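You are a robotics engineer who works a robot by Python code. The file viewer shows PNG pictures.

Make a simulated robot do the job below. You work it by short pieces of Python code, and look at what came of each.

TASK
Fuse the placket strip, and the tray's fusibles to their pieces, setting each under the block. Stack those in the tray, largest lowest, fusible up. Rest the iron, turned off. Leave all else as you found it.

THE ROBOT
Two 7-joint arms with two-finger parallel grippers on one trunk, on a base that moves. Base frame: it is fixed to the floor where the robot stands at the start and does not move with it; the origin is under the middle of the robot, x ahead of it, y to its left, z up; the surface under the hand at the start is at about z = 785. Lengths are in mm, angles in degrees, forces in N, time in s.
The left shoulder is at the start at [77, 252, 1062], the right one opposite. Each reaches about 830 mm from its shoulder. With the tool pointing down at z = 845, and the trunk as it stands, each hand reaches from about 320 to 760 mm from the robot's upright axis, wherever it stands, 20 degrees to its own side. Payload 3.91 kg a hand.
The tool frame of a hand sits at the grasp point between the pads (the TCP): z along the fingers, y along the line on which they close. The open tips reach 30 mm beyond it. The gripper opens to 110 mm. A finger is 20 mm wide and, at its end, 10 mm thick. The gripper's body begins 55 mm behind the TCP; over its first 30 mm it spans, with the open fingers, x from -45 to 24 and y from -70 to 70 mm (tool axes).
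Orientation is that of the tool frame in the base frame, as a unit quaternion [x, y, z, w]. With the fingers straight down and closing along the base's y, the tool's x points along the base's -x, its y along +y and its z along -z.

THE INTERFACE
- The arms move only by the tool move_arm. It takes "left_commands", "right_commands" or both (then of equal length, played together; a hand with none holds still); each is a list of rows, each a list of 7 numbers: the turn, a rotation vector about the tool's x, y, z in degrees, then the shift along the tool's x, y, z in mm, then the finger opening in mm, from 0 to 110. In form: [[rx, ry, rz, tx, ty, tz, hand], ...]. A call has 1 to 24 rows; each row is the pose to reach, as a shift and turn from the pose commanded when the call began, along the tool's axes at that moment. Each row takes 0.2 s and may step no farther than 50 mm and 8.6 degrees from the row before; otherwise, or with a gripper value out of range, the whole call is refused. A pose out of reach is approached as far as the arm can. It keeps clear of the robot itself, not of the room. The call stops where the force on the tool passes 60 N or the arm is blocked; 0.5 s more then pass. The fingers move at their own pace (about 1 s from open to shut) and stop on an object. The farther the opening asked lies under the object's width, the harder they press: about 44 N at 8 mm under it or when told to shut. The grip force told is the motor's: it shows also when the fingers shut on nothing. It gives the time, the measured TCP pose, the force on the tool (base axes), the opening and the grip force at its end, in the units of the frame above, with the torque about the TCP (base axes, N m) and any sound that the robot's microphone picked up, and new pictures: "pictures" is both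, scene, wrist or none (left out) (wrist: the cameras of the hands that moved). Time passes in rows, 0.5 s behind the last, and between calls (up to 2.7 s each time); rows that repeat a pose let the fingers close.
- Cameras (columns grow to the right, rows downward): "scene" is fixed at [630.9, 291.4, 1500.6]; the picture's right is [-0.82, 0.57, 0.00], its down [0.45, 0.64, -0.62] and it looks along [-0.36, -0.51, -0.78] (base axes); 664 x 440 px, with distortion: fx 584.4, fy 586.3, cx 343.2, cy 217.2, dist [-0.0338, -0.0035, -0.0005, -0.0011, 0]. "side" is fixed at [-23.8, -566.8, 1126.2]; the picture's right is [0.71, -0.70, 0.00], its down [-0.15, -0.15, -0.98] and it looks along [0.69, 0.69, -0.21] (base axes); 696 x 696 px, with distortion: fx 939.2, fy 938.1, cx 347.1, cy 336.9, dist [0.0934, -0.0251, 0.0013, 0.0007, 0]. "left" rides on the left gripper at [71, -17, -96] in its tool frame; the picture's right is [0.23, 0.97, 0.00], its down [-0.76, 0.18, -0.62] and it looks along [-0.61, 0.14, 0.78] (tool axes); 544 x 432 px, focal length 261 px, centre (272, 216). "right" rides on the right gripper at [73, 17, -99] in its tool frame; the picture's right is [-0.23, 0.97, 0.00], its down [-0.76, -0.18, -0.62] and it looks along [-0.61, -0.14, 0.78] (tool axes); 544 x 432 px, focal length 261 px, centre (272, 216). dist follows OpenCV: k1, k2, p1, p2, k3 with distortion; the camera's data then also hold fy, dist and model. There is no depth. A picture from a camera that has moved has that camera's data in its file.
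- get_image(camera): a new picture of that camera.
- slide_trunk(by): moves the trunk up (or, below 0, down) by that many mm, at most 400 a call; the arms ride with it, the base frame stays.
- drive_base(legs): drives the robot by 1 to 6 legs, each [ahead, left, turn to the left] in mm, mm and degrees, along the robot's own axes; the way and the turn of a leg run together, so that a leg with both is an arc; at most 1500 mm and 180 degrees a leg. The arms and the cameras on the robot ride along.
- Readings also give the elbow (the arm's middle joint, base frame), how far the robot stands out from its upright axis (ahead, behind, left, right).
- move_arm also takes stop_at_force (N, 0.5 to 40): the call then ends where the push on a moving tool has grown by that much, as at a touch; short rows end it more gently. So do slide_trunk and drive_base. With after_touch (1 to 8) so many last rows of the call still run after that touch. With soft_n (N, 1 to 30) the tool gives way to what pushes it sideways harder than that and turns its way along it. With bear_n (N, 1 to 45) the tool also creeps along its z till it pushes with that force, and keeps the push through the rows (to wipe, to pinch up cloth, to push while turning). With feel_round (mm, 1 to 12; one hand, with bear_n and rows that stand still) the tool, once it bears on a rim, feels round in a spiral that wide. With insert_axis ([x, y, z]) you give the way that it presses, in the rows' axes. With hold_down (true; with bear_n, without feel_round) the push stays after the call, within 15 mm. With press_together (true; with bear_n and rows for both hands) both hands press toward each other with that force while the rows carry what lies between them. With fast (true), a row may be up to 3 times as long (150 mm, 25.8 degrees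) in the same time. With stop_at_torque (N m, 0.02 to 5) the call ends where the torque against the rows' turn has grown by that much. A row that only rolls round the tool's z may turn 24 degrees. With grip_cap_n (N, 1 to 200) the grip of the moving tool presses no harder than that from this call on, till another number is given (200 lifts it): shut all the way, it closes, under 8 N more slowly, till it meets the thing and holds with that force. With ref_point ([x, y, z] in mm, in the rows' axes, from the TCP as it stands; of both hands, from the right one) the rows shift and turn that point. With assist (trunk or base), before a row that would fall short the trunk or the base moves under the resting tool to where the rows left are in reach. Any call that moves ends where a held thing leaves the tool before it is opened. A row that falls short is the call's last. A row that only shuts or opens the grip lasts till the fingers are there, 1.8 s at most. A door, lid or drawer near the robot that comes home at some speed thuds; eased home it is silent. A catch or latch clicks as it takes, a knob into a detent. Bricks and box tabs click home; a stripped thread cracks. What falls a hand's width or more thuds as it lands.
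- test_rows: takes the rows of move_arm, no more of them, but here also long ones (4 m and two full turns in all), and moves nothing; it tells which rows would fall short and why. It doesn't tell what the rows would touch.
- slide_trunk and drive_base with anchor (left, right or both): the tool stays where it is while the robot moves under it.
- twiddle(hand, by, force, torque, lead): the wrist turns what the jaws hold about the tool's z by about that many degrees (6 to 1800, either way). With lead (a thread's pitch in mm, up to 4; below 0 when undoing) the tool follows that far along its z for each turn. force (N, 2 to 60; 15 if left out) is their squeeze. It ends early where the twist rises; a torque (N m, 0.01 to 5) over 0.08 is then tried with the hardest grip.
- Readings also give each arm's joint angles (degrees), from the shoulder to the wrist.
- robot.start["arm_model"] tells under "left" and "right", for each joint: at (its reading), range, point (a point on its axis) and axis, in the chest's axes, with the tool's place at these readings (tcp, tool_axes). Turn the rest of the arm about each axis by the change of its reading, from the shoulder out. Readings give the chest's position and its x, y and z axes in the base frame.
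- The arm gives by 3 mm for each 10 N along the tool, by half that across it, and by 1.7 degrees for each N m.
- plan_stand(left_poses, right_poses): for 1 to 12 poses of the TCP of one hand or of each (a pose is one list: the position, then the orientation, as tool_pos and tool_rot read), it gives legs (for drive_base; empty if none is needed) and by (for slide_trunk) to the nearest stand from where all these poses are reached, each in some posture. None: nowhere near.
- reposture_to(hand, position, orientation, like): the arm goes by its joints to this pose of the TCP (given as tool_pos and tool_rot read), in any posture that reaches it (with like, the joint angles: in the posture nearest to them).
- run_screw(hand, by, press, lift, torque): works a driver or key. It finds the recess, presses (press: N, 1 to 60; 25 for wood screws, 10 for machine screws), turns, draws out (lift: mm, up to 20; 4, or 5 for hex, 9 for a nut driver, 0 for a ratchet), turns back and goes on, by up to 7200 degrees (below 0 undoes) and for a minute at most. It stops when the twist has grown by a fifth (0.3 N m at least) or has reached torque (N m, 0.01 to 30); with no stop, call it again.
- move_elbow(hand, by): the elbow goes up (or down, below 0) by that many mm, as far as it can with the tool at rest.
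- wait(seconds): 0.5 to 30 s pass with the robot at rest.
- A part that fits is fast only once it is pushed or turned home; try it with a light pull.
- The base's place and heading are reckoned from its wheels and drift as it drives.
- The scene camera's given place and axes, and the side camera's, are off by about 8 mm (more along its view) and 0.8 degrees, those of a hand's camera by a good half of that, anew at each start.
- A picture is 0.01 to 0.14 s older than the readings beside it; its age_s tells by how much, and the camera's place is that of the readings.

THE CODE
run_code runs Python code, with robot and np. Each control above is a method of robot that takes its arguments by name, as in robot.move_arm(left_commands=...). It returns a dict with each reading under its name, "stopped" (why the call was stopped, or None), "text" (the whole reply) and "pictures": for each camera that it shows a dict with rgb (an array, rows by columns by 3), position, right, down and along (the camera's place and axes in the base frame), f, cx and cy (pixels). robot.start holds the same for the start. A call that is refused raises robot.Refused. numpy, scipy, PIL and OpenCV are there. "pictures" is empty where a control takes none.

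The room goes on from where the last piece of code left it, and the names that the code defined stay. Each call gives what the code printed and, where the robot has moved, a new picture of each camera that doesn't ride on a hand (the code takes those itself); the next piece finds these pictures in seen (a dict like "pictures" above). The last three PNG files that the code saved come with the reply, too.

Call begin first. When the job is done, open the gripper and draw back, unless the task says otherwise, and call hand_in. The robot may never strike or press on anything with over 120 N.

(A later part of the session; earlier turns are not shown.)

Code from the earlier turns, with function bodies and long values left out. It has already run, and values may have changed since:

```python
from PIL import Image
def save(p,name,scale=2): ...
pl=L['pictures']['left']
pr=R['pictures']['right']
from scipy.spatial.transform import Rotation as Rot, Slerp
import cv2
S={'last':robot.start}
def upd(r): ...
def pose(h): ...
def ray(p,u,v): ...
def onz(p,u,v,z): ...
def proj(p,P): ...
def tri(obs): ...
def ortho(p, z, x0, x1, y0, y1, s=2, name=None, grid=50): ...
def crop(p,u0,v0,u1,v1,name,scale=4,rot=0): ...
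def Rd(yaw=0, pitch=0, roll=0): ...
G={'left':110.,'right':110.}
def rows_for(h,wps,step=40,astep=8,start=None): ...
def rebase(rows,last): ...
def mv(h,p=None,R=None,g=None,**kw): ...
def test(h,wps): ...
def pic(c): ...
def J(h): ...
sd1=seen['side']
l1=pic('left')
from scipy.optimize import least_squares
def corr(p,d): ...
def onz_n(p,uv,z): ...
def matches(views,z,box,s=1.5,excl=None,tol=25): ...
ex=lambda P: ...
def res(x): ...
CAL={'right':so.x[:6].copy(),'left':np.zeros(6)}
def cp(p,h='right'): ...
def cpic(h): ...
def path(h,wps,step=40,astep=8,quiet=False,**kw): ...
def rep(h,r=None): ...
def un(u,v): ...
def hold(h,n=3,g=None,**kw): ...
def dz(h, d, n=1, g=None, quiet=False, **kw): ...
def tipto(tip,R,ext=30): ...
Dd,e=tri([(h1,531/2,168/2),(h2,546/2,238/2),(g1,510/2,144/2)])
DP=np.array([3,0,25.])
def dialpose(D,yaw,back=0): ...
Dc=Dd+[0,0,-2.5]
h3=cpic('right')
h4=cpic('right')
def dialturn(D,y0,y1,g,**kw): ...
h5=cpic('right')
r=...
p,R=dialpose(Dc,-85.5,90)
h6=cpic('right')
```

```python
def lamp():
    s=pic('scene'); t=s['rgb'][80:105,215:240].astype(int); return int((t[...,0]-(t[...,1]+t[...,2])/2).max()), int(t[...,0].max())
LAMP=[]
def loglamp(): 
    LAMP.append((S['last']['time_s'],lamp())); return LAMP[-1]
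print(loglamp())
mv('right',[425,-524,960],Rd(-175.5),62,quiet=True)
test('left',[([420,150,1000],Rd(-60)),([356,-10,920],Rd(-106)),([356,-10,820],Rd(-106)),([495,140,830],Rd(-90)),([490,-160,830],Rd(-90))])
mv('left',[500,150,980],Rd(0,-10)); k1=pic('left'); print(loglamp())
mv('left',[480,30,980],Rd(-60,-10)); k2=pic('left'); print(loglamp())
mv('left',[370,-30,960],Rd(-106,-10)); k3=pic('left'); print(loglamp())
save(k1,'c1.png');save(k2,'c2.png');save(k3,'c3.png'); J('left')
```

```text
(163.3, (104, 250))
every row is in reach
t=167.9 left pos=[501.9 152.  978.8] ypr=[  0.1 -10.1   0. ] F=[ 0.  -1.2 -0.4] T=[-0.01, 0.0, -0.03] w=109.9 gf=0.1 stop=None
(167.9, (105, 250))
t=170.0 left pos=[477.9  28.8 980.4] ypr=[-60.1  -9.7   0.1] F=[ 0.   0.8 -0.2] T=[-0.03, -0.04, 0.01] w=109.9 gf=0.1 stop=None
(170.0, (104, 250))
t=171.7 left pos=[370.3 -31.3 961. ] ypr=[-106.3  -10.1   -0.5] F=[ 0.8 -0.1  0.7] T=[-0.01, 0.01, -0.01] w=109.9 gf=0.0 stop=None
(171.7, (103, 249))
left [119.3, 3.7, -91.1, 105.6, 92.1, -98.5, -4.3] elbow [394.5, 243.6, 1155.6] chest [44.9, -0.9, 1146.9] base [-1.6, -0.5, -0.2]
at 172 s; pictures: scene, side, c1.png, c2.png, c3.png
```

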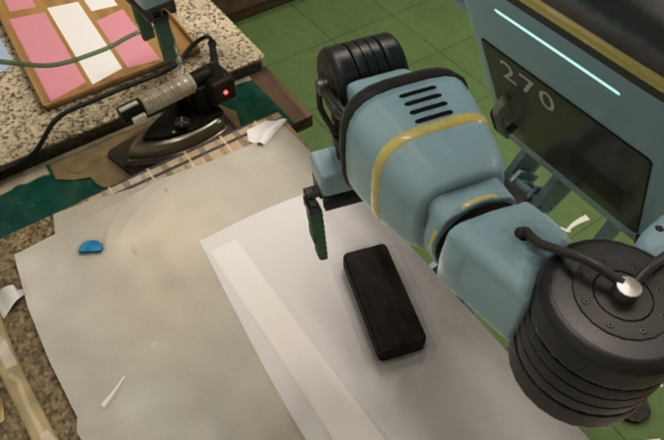

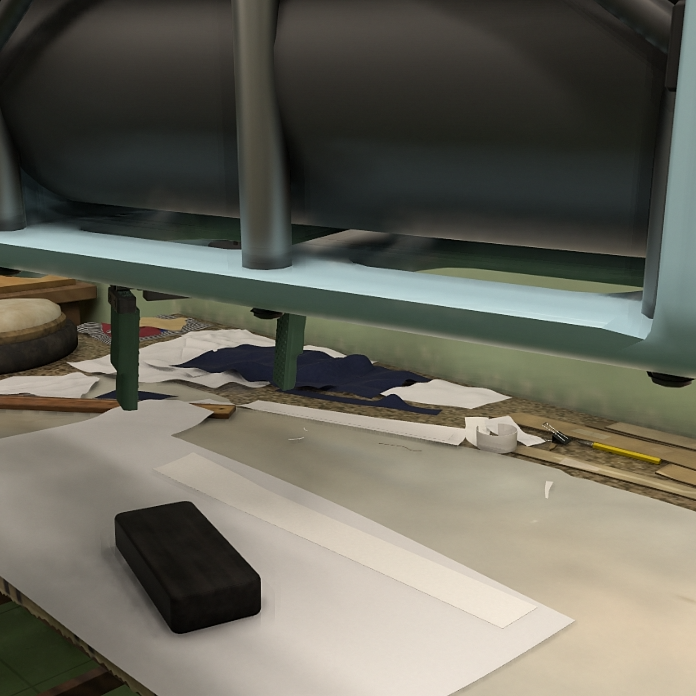

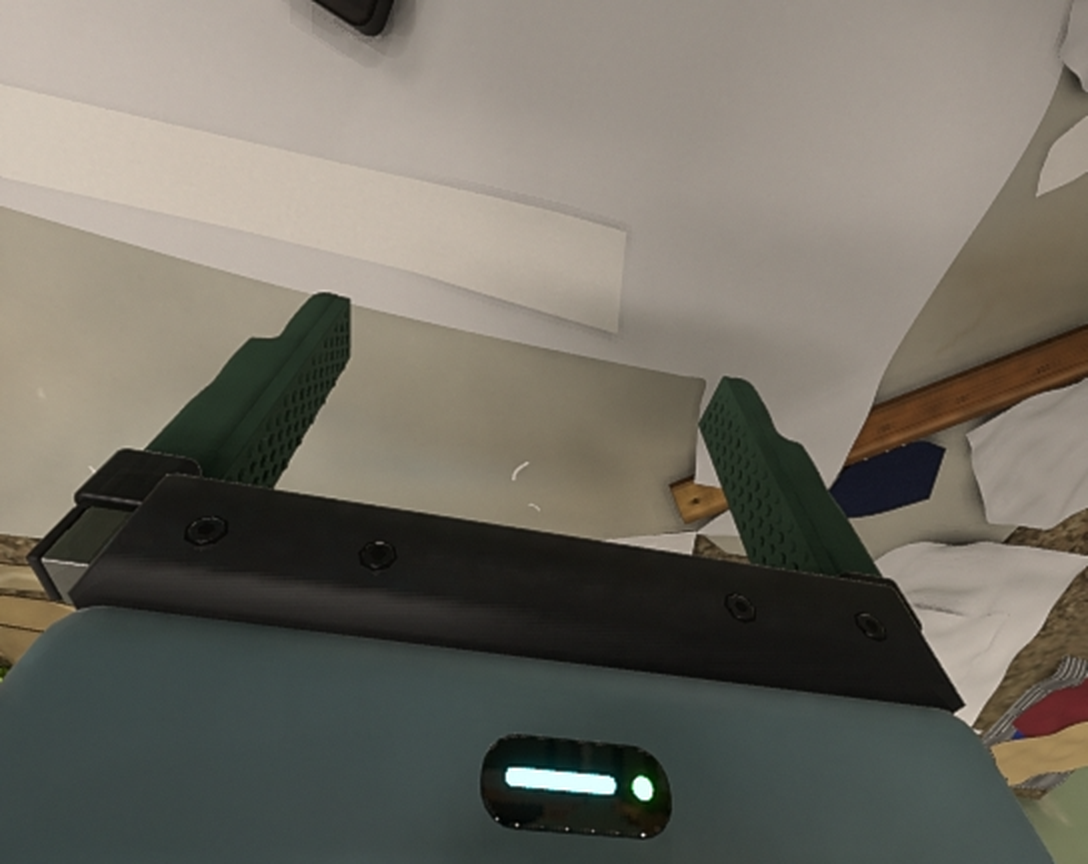

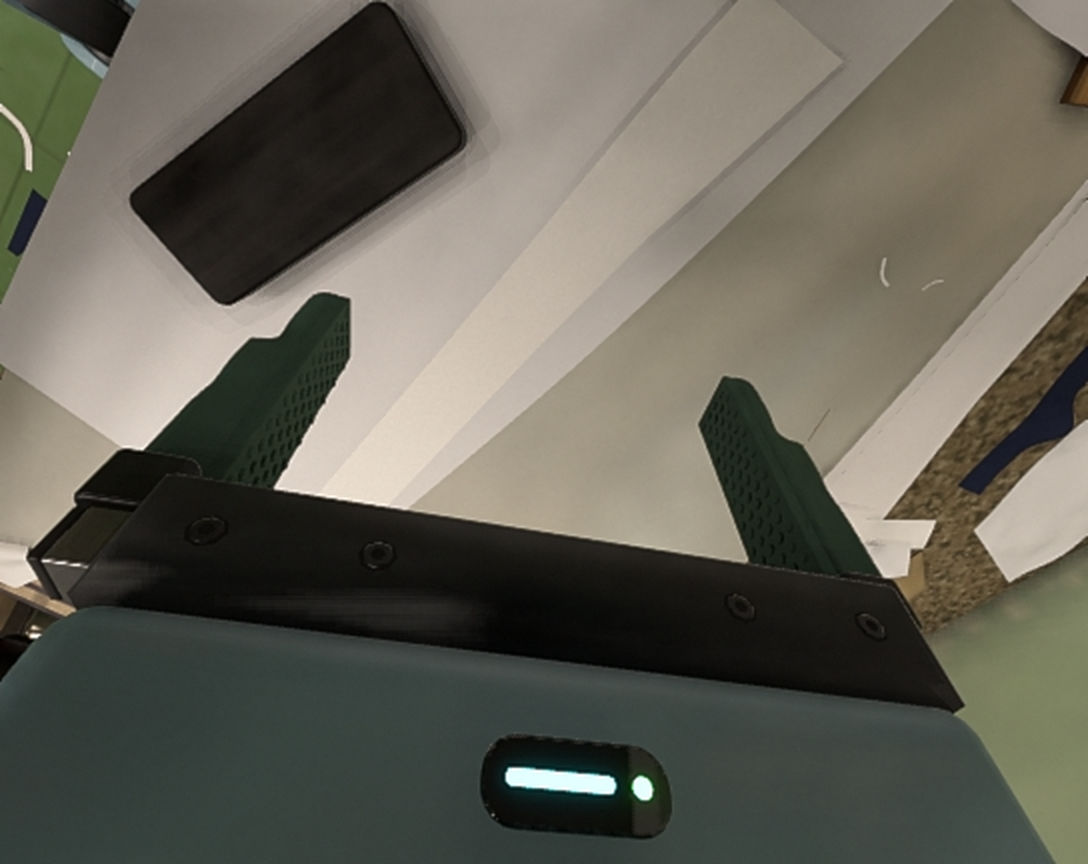

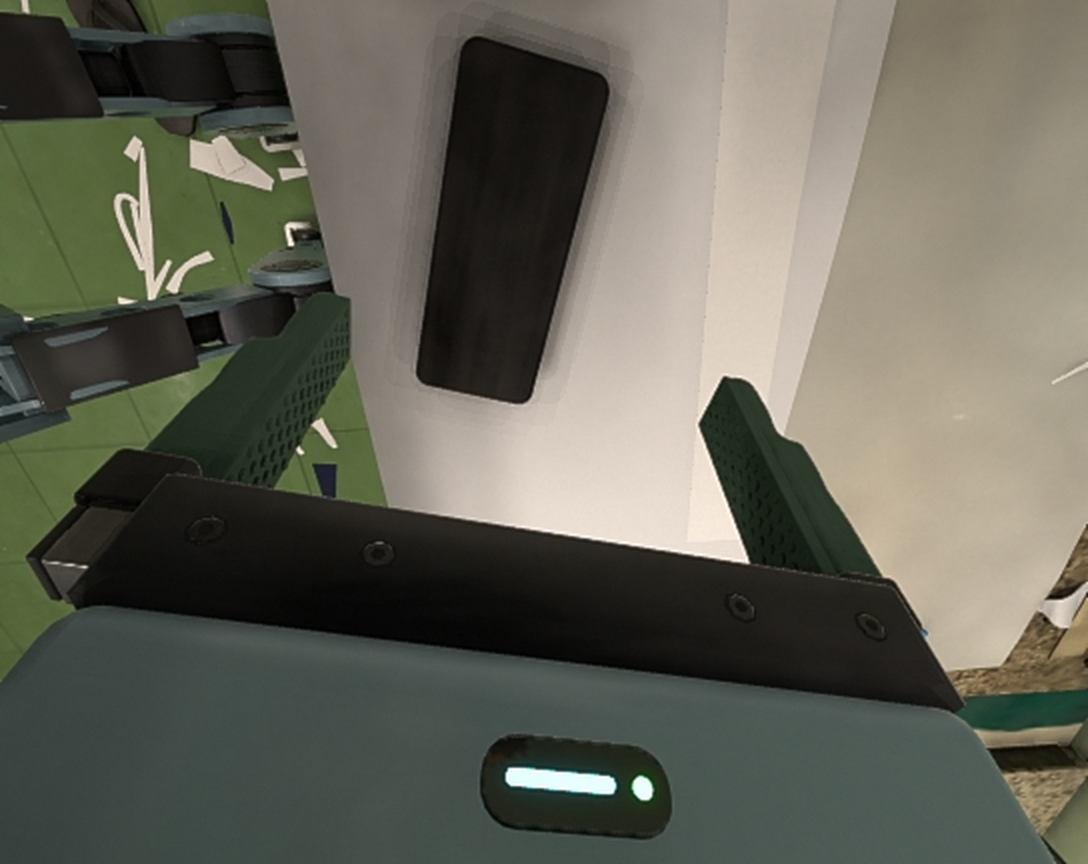

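```python
def tool_cam(p,r,h):
    P=np.array(r[h+'_tool_pos']);R=Rot.from_quat(r[h+'_tool_rot'])
    q=dict(p); q['position']=R.inv().apply(np.array(p['position'])-P)
    for k in ('right','down','along'): q[k]=R.inv().apply(p[k])
    return q
TR=tool_cam(pr,robot.start,'right'); TL=tool_cam(pl,robot.start,'left')
tips=np.array([[10,-55,30],[-10,-55,30],[10,55,30],[-10,55,30.]])
print(proj(cp(TR),tips)*2+0.5,'\n',proj(TR,tips)*2+0.5)
def px(u,v): return np.array([(u-0.5)/2,(v-0.5)/2])
obs=[(k1,[526.7,213.8,782],px(618,332)),(k2,[526.7,213.8,782],px(843,63)),(pl,[526.7,213.8,782],px(593,269)),(l1,[526.7,213.8,782],px(585,222)),
(k1,[467.9,201.7,782.7],px(626,232)),(pl,[467.9,201.7,782.7],px(602,183)),(l1,[467.9,201.7,782.7],px(589,148)),(k3,[468.5,-227,782],px(688,540)),
(pl,[480,-61,849],px(130,117)),(l1,[480,-61,849],px(237,93))]
off=np.array([px(336,369),px(367,419),px(749,279),px(747,345)])-proj(cp(TR),tips); print('right tip offsets',off)
obs+=[(TL,t,u) for t,u in zip(tips,[px(350,298),px(351,357),px(725,377),px(699,424)])]
f=lambda x:np.concatenate([proj(corr(p,x),P)[0]-u for p,P,u in obs]+[x[:3]/0.5*0.5,x[3:]/4*0.5])
s2=least_squares(f,np.zeros(6)); print(np.round(s2.x,2).tolist(),f(np.zeros(6)).std(),f(s2.x).std()); print(f(s2.x))
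CAL['left']=s2.x.copy()
Image.fromarray(np.hstack([ortho(cp(v,'left'),811,290,430,-120,100,s=2.5,grid=20) for v in (k2,k3)])).save('o1.png')
```

```text
[[332.2 371.1]
 [363.8 425.7]
 [736.2 285.7]
 [736.4 353.8]] 
 [[346.2 368.9]
 [375.5 422.4]
 [736.8 286.1]
 [737.  352.1]]
right tip offsets [[ 1.9 -1.1]
 [ 1.6 -3.3]
 [ 6.4 -3.3]
 [ 5.3 -4.4]]
[0.07, -0.26, 0.16, 0.35, -3.26, -14.67] 6.506832903426576 1.1704869838484502
[ 1.5  1.6 -0.3 -0.9  1.7  0.2  0.9 -0.1  2.4  1.   0.9  0.   1.5  0.8 -2.1  0.4 -2.4  0.2 -1.5  0.2  1.  -0.1  0.6  1.1 -1.3 -2.1 -1.4 -0.3  0.1
 -0.3  0.2  0.  -0.4 -1.8]
at 172 s; pictures: o1.png
```

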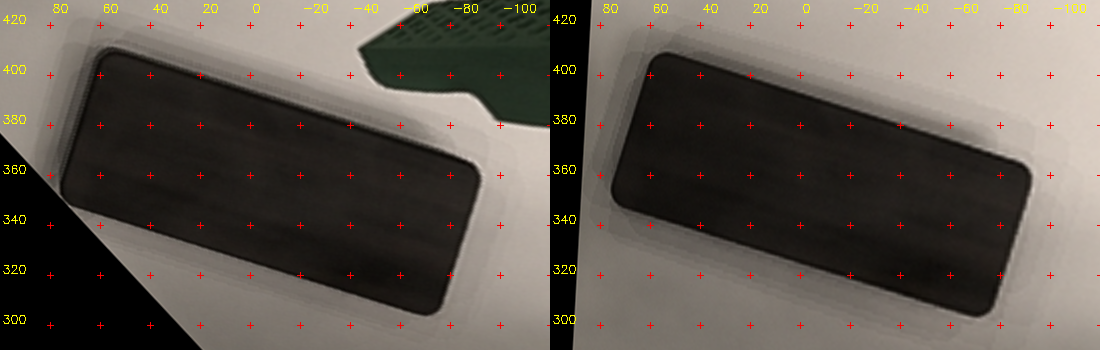

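```python
mv('left',[356.5,-9.5,870],Rd(-106),92)
r=mv('left',[356.5,-9.5,820],Rd(-106),92,step=10,stop_at_force=4)
if not r['bad']:
    hold('left',2,0)
    BLK_HOME=pose('left')
    dz('left',30,3); hold('left',3)
    k4=cpic('left'); save(k4,'c1.png')
print(loglamp())
```

```text
t=172.8 left pos=[355.9  -9.1 871. ] ypr=[-105.7    0.3    0.2] F=[ 0.3  0.2 -0.2] T=[-0.04, -0.02, 0.0] w=92.1 gf=0.1 stop=None
t=175.2 left pos=[357.6  -8.2 817.8] ypr=[-106.2   -0.3    0. ] F=[-0.3 -0.8  0.3] T=[0.03, -0.01, 0.0] w=92.1 gf=0.2 stop=None
t=176.3 left pos=[357.8  -8.6 819. ] ypr=[-105.9   -0.3    0.1] F=[0.2 0.7 0.4] T=[0.01, -0.02, -0.04] w=65.6 gf=44.3 stop=None
t=177.4 left pos=[358.2  -8.5 849.5] ypr=[-105.9   -0.3    0. ] F=[-0.6 -0.2 -3. ] T=[-0.01, 0.01, -0.01] w=65.6 gf=43.7 stop=None
t=178.1 left pos=[358.3  -8.5 849.6] ypr=[-105.9   -0.3    0.1] F=[-0.2 -0.8 -3.1] T=[0.0, -0.03, -0.01] w=65.6 gf=43.8 stop=None
(178.1, (104, 250))
at 178 s; pictures: scene, side, c1.png
```

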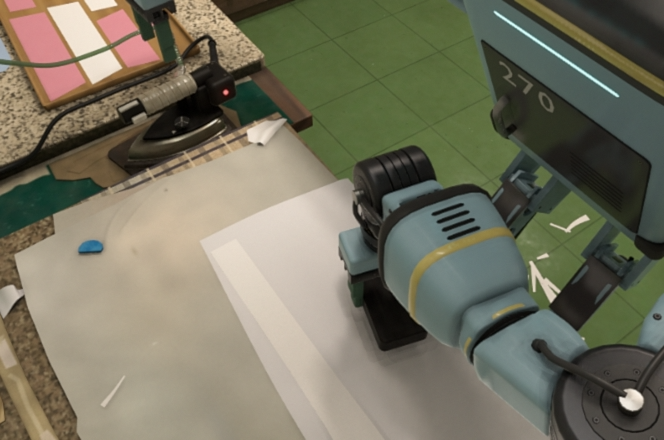

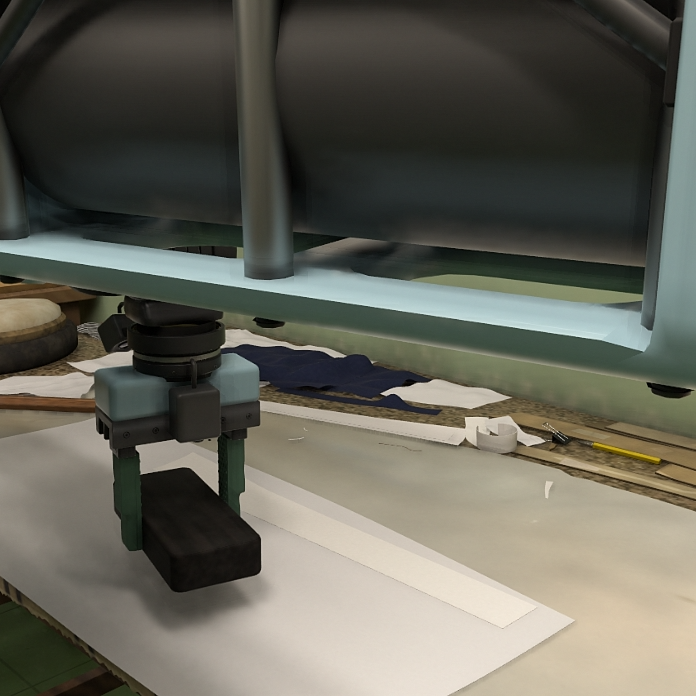

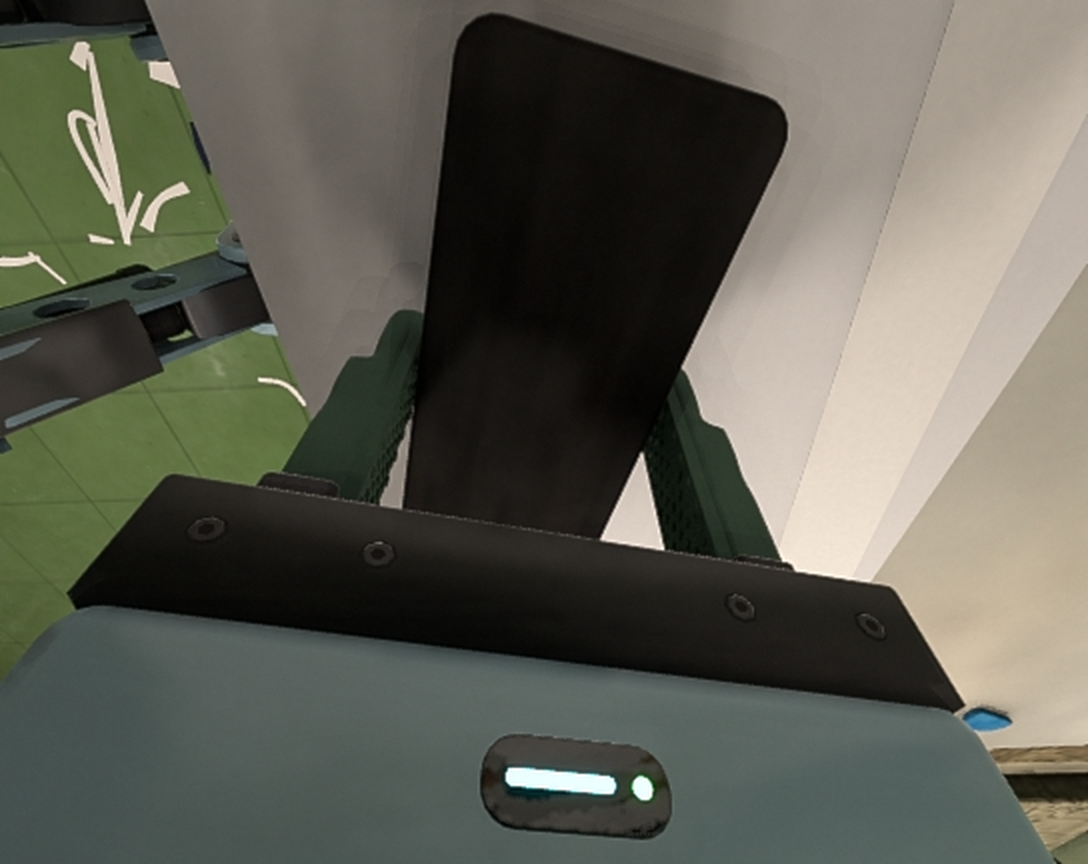

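```python
path('left',[([400,100,900],Rd(-95)),([480,380,900],Rd(-90))])
for i in range(60):
    r=upd(robot.wait(seconds=3)); l=loglamp()
    if 'sound' in r['text'] or 'click' in r['text']: print(r['text'][-200:])
    if l[1][0]<70: break
print(LAMP[-4:])
```

```text
t=181.1 left pos=[478.9 379.6 898. ] ypr=[-90.2   0.   -0.2] F=[ 1.2  0.1 -2.1] T=[0.0, -0.02, -0.01] w=65.6 gf=43.8 stop=None
[(223.1, (103, 250)), (226.1, (104, 251)), (229.1, (104, 250)), (232.1, (35, 111))]
at 232 s; pictures: scene, side
```

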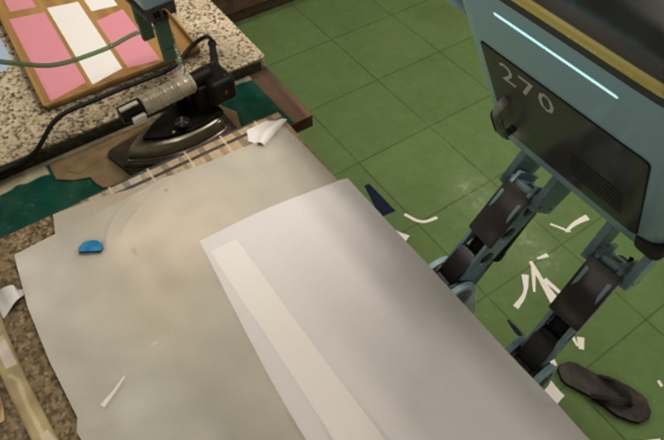

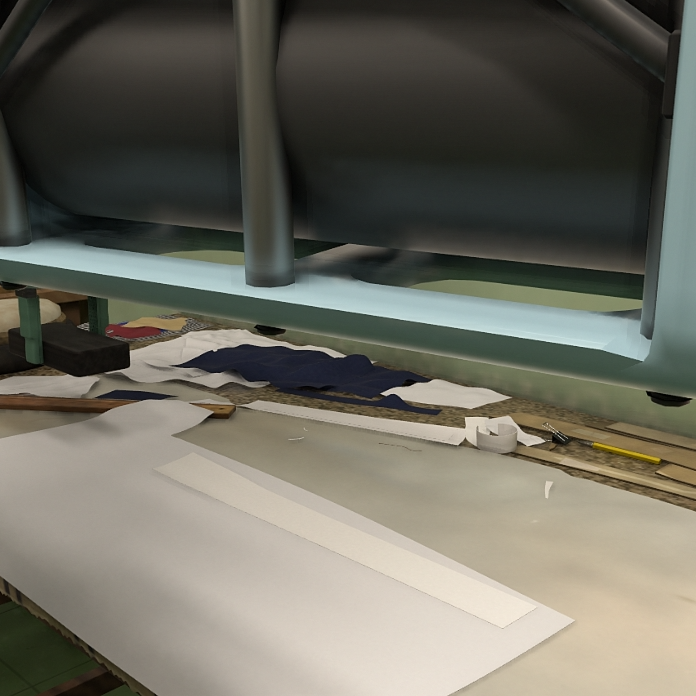

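```python
def fine(h,p,R,g=None,tol=0.9,n=2):
    for i in range(n):
        q,Q=pose(h)
        if np.linalg.norm(q-p)<tol and np.degrees((Q.inv()*R).magnitude())<0.5: break
        mv(h,p,R,g,quiet=True)
def take_iron(p,yaw):
    p=np.array(p,float)
    mv('right',p+[0,0,60],Rd(yaw),58,quiet=True,grip_cap_n=200); fine('right',p+[0,0,60],Rd(yaw))
    r=mv('right',p,Rd(yaw),58,step=10,stop_at_force=5)
    if r['bad']: return False
    hold('right',2,0)
    dz('right',20,2,quiet=True); r=dz('right',80,4); return True
test('right',[([425,-520,950],Rd(-175.5)),([470,-330,950],Rd(-135)),([495,-100,950],Rd(-90)),([495,144,930],Rd(-90)),([495,144,875],Rd(-90))])
take_iron([424.8,-519.6,846],-175.5)
m1=cpic('right'); save(m1,'c1.png')
```

```text
every row is in reach
t=237.5 right pos=[ 425.8 -518.9  846.8] ypr=[-175.6    0.1   -0.2] F=[ 1.6 -0.4  0.9] T=[-0.06, -0.04, 0.05] w=57.8 gf=0.3 stop=None
t=238.6 right pos=[ 425.1 -521.9  846.3] ypr=[-175.3   -0.1    0. ] F=[ 2.6 -3.3  3.1] T=[-0.03, -0.11, 0.07] w=31.1 gf=44.0 stop=None
t=240.9 right pos=[ 425.2 -521.5  945.8] ypr=[-175.    -0.2   -0.4] F=[  1.7   0.8 -21.5] T=[0.1, -0.23, 0.29] w=31.1 gf=43.8 stop=None
at 241 s; pictures: scene, side, c1.png
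```

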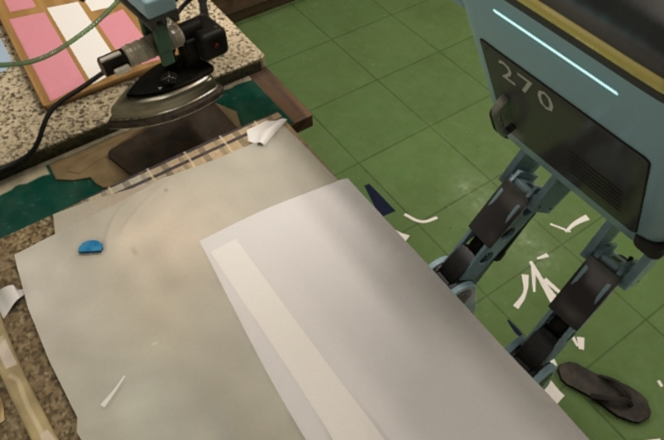

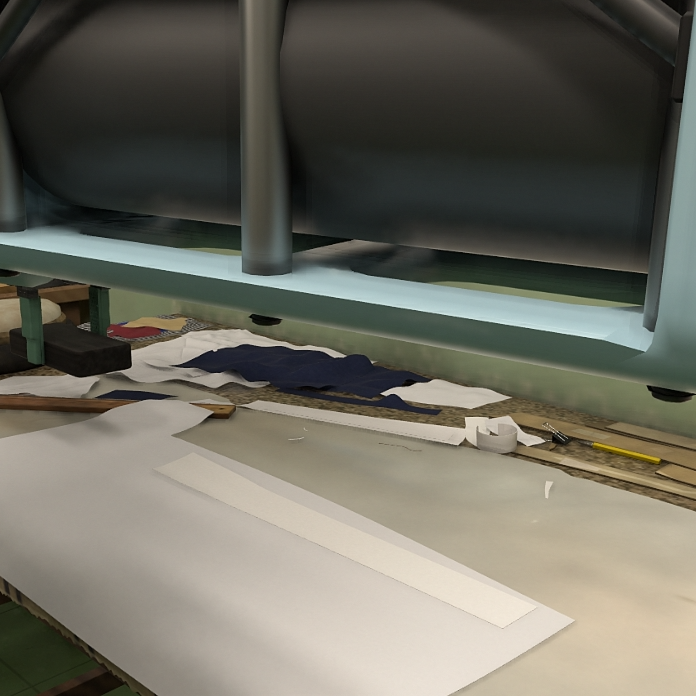

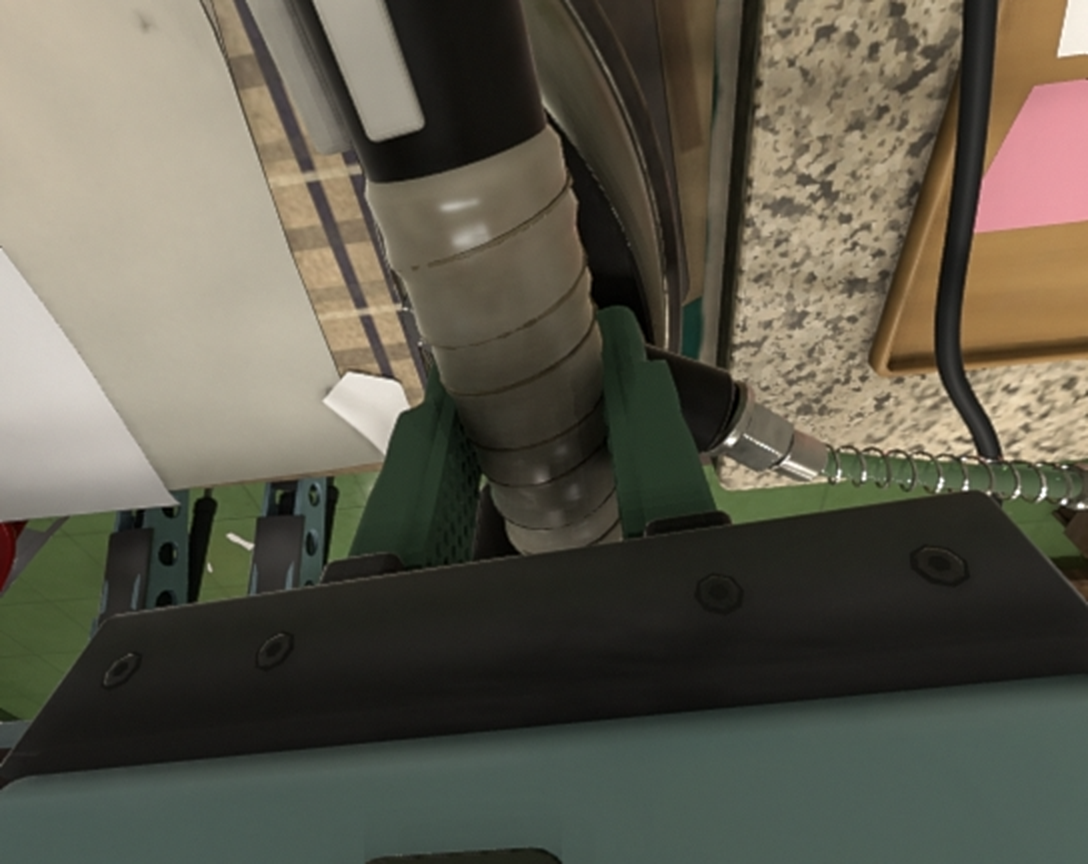

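```python
mv('left',[490,440,880],Rd(-90))
path('right',[([470,-330,950],Rd(-135)),([495,-100,950],Rd(-90)),([495,140,935],Rd(-90))],step=25,astep=5)
hold('right',3)
m2=cpic('right'); save(m2,'c1.png'); m3=cpic('left'); save(m3,'c2.png'); J('right'); J('left')
```

```text
t=242.4 left pos=[490.2 442.1 882.3] ypr=[-89.8  -0.2  -0.1] F=[ 0.6  0.8 -3.4] T=[-0.03, 0.02, 0.0] w=65.5 gf=43.3 stop=None
t=249.6 right pos=[499.5 141.2 932.4] ypr=[-90.6   0.4  -0.6] F=[  0.2  -1.5 -20.6] T=[-0.06, -0.1, -0.27] w=31.1 gf=44.0 stop=None
t=250.5 right pos=[498.8 140.8 933.3] ypr=[-90.5   0.4  -0.6] F=[  0.1  -1.3 -21.5] T=[-0.03, -0.03, -0.31] w=31.1 gf=43.9 stop=None
right [108.9, -14.5, -81.1, 58.5, -101.7, 95.8, -17.6] elbow [377.2, -140.3, 1100.6] chest [46.4, 0.8, 1149.1] base [-1.6, -0.5, -0.2]
left [112.0, 69.8, -95.7, 96.6, 87.3, -80.3, -62.6] elbow [206.3, 551.1, 1126.7] chest [46.4, 0.8, 1149.1] base [-1.6, -0.5, -0.2]
at 251 s; pictures: scene, side, c1.png, c2.png
```

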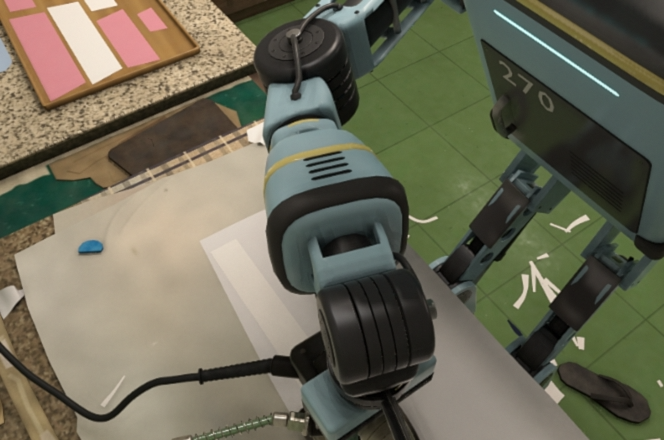

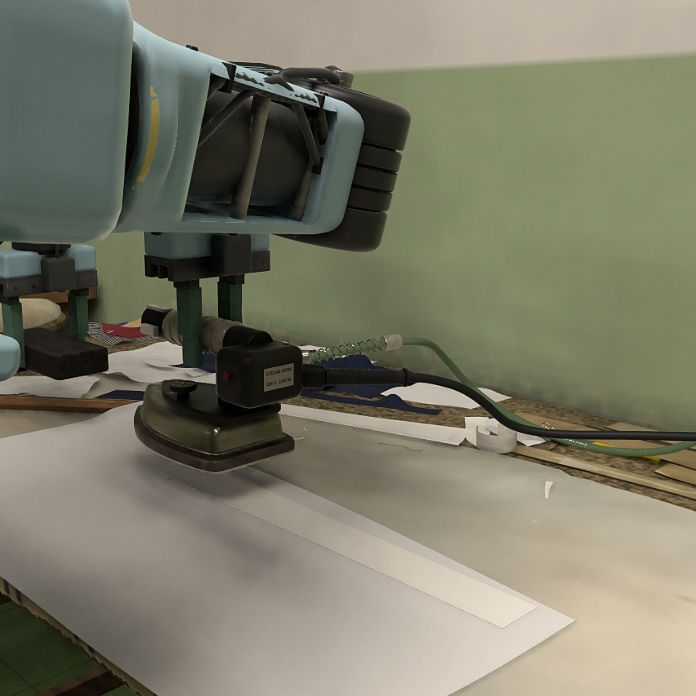

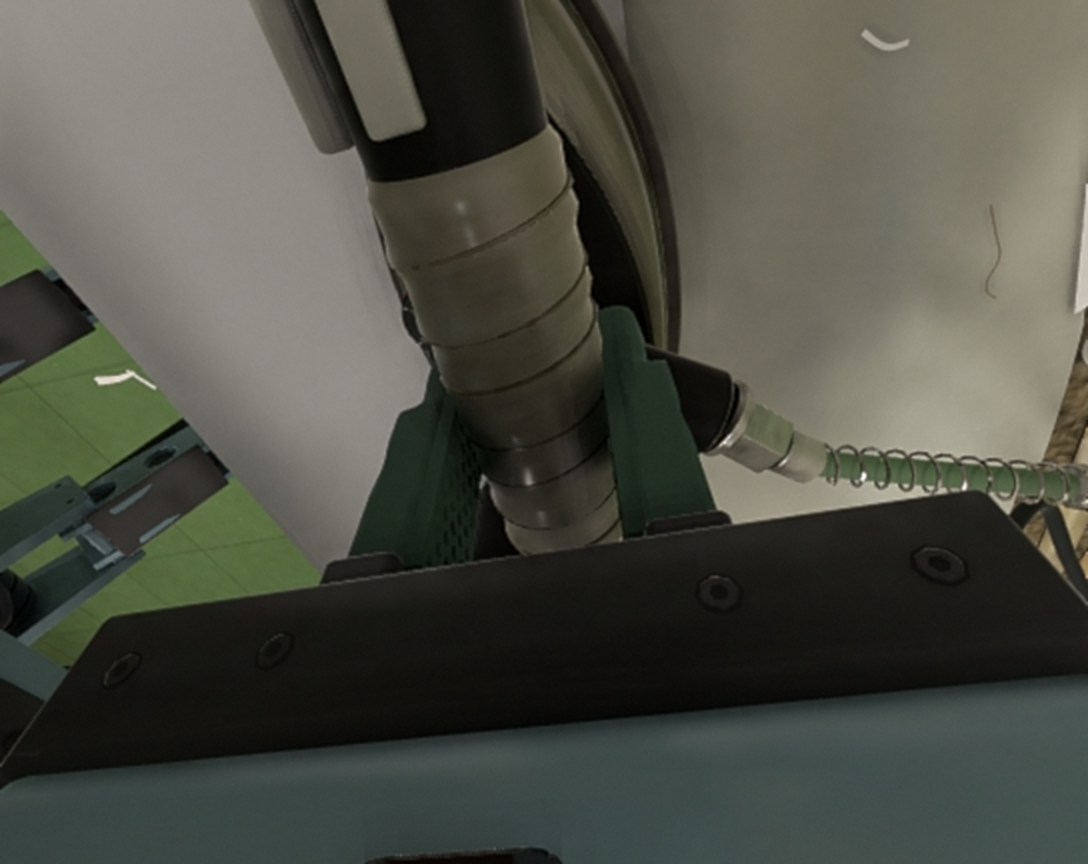

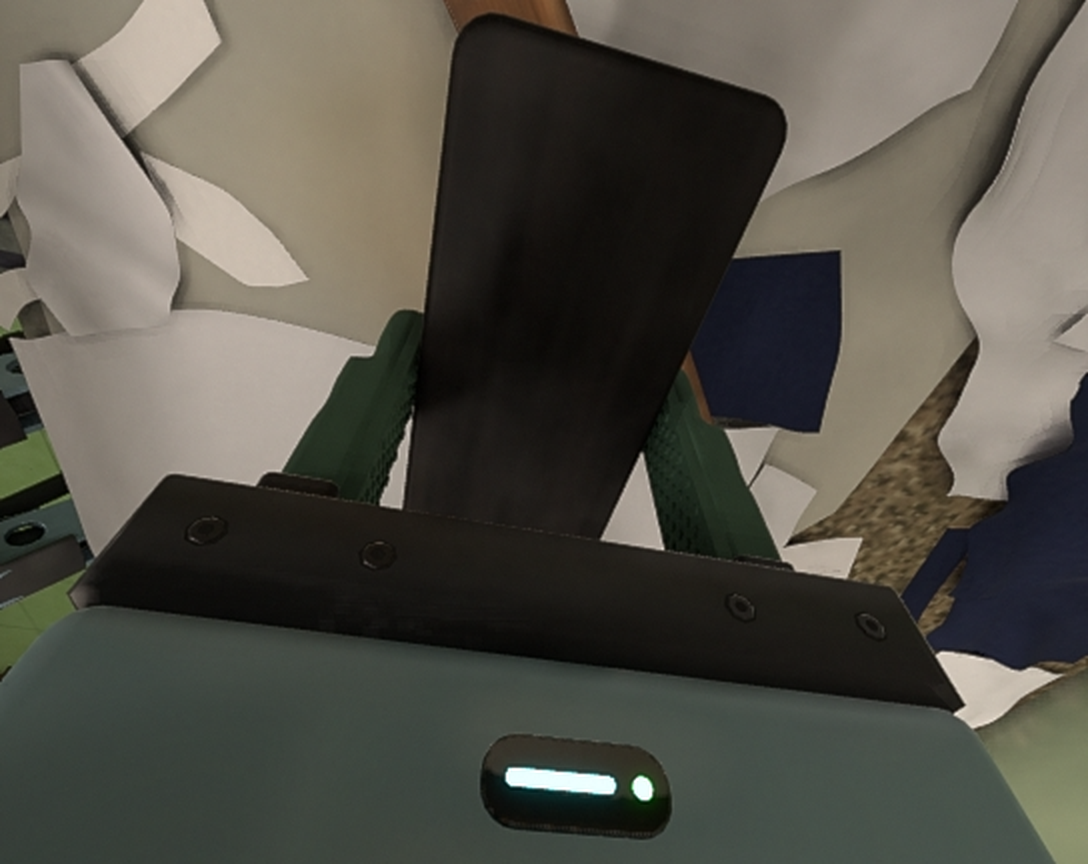

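```python
def relrows(h,poses,start=None):
    p0,r0=pose(h) if start is None else start
    return [[float(x) for x in list(np.degrees((r0.inv()*R).as_rotvec()))+list(r0.inv().apply(np.array(p,float)-p0))+[g]] for p,R,g in poses]
ZI=893.; ZB=818.7
def press(x,y,yaw,dwell,push=20,zi=None):
    zi=ZI if zi is None else zi
    mv('right',[x,y,zi+14],Rd(yaw),quiet=True,step=25); fine('right',np.array([x,y,zi+14]),Rd(yaw))
    t0=S['last']['time_s']
    z=pose('right')[0][2]
    r=dz('right',-(z-zi+(21.5+push)*0.25),5,quiet=True); tc=t0+0.8
    for i in range(3):
        f=r['right_wrist_force'][2]
        if abs(f-push)<4: break
        r=dz('right',float(np.clip(-(push-f)*0.28,-6,6)),1,quiet=True)
    rep('right',r)
    left=dwell-(r['time_s']-tc)-0.3
    if left>0.5: r=upd(robot.wait(seconds=float(left))); rep('right',r)
    return tc
def swap(bx,by,byaw,away,zb=None,lift=55):
    # iron up and away by vector 'away'; block comes in from its parked pose and is set down and let go
    zb=ZB if zb is None else zb
    pR,RR=pose('right'); pL,RL=pose('left'); away=np.array(list(away)+[0.])
    tgt=np.array([bx,by,zb+22]); Rb=Rd(byaw)
    n=int(np.ceil(max(np.linalg.norm(away),np.linalg.norm(tgt-pL))/42))
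    Rr=[(pR+[0,0,20],RR,0),(pR+[0,0,lift],RR,0)]+[(pR+[0,0,lift]+away*(i+1)/n,RR,0) for i in range(n)]
    dr=(RL.inv()*Rb).as_rotvec()
    Ll=[(pL,RL,0)]*2+[(pL+(tgt-pL)*(i+1)/n,RL*Rot.from_rotvec(dr*(i+1)/n),0) for i in range(n)]
    for zz in (22,9,3,-0.5): Ll.append((np.array([bx,by,zb+zz]),Rb,0)); Rr.append(Rr[-1])
    t0=S['last']['time_s']
    r=upd(robot.move_arm(left_commands=relrows('left',Ll),right_commands=relrows('right',Rr)))
    print('iron off at',t0+0.4); rep('left',r)
    if r['stopped'] or 'out of reach' in r['text']: return False
    for i in range(4):
        if r['left_wrist_force'][2]>-1.2: break
        r=dz('left',-1.0,1,quiet=True)
    hold('left',1,80); return True
def lift_block(to=None,yaw=-90):
    hold('left',1,0); dz('left',45,3,quiet=True)
    if to is not None: mv('left',to,Rd(yaw))
mv('left',[495,420,865],Rd(-90)); fine('left',np.array([495,420,865]),Rd(-90))
pre=dict(scene=pic('scene'),side=pic('side'))
press(495,140,-90,12)
swap(495.5,143,-90,[0,-290])
upd(robot.wait(seconds=15))
n1=cpic('left'); save(n1,'c1.png')
```

```text
t=251.3 left pos=[495.  419.7 865. ] ypr=[-89.8  -0.1  -0.1] F=[ 0.3 -0.3 -2.7] T=[0.01, 0.0, 0.0] w=65.5 gf=43.7 stop=None
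t=255.0 right pos=[497.8 142.2 897.6] ypr=[-90.   -0.1   0.2] F=[ 1.9 -4.6 16.9] T=[-0.28, 0.24, -0.28] w=31.1 gf=44.5 stop=None
t=265.8 right pos=[497.9 142.2 897.6] ypr=[-89.8  -0.2   0.2] F=[ 1.6 -4.7 14.6] T=[-0.23, 0.17, -0.27] w=31.1 gf=43.7 stop=None
iron off at 266.2
t=268.8 left pos=[497.8 141.2 818.5] ypr=[-90.2  -0.2   0.1] F=[ 0.1 -0.5  2.4] T=[0.09, 0.03, -0.03] w=65.5 gf=44.1 stop=None
t=270.2 left pos=[497.7 141.7 818.5] ypr=[-90.2  -0.2  -0. ] F=[0.2 0.  0.6] T=[-0.01, 0.0, -0.02] w=79.5 gf=0.2 stop=None
at 285 s; pictures: scene, side, c1.png
```

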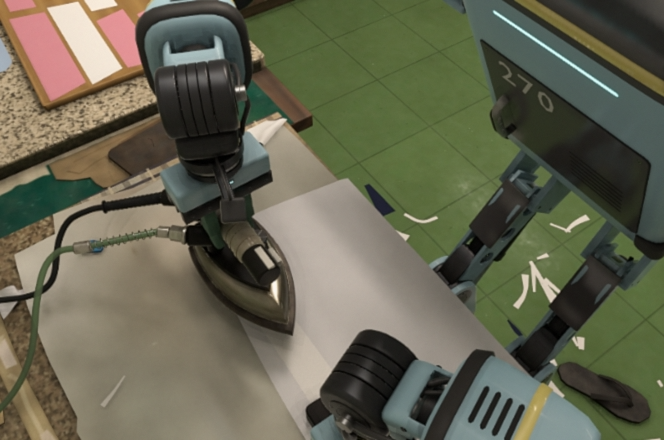

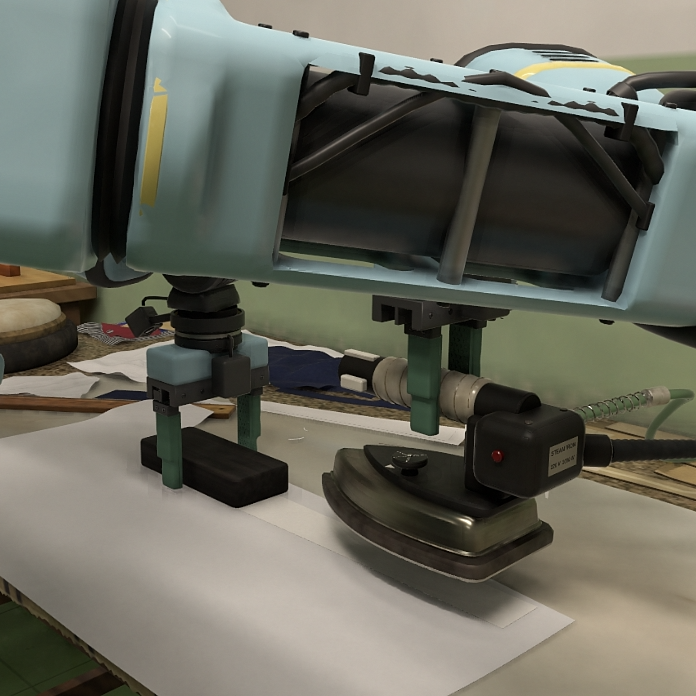

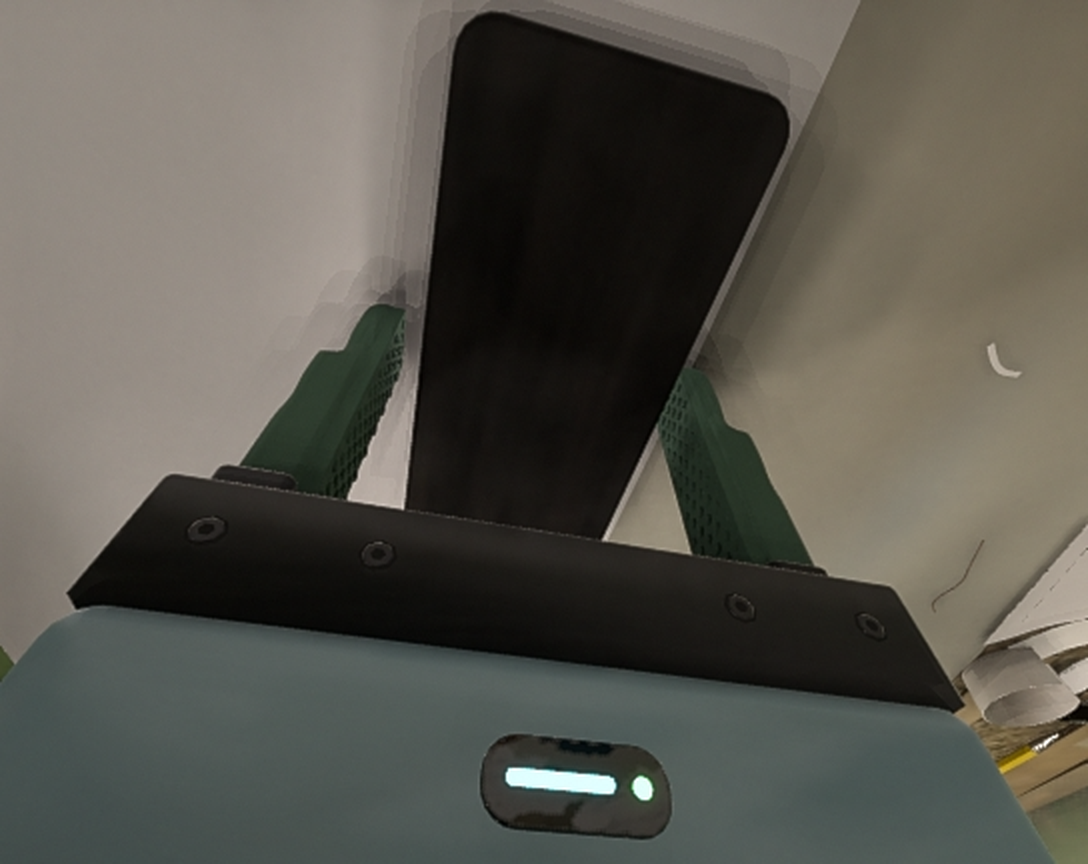

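```python
lift_block([495,420,865])
mv('right',[495,-290,965],Rd(-100))
mv('left',[560,230,900],Rd(-60,0)); n2=cpic('left'); save(n2,'c1.png')
mv('left',[495,420,865],Rd(-90))
sd=pic('side'); scn=pic('scene')
a=Image.fromarray(pre['side']['rgb']); 
Image.fromarray(np.vstack([cv2.resize(s['rgb'][420:660,120:600],None,fx=2.4,fy=2.4,interpolation=cv2.INTER_CUBIC) for s in (sd1,sd)])).save('c2.png')
```

```text
t=287.1 left pos=[497.8 141.7 818.7] ypr=[-90.2  -0.2   0.2] F=[1.5 0.2 0.5] T=[0.07, -0.04, 0.02] w=65.3 gf=43.6 stop=None
t=290.0 left pos=[493.3 420.9 864.6] ypr=[-89.8  -0.2  -0.3] F=[-0.8 -0.2 -3.5] T=[-0.01, 0.01, -0.01] w=65.3 gf=43.8 stop=None
t=291.3 right pos=[ 493.9 -291.1  965. ] ypr=[-100.4   -0.1   -0.1] F=[ -1.6   1.1 -21.2] T=[0.15, 0.04, 0.1] w=31.1 gf=44.1 stop=None
t=293.1 left pos=[559.8 230.5 901. ] ypr=[-60.    0.1   0.1] F=[ 0.6  0.2 -4. ] T=[-0.01, 0.01, 0.0] w=65.3 gf=44.0 stop=None
t=295.3 left pos=[496.  420.1 864. ] ypr=[-90.   -0.1   0.2] F=[-1.   0.7 -3.2] T=[-0.01, 0.0, -0.01] w=65.3 gf=43.1 stop=None
at 295 s; pictures: scene, side, c1.png, c2.png
```

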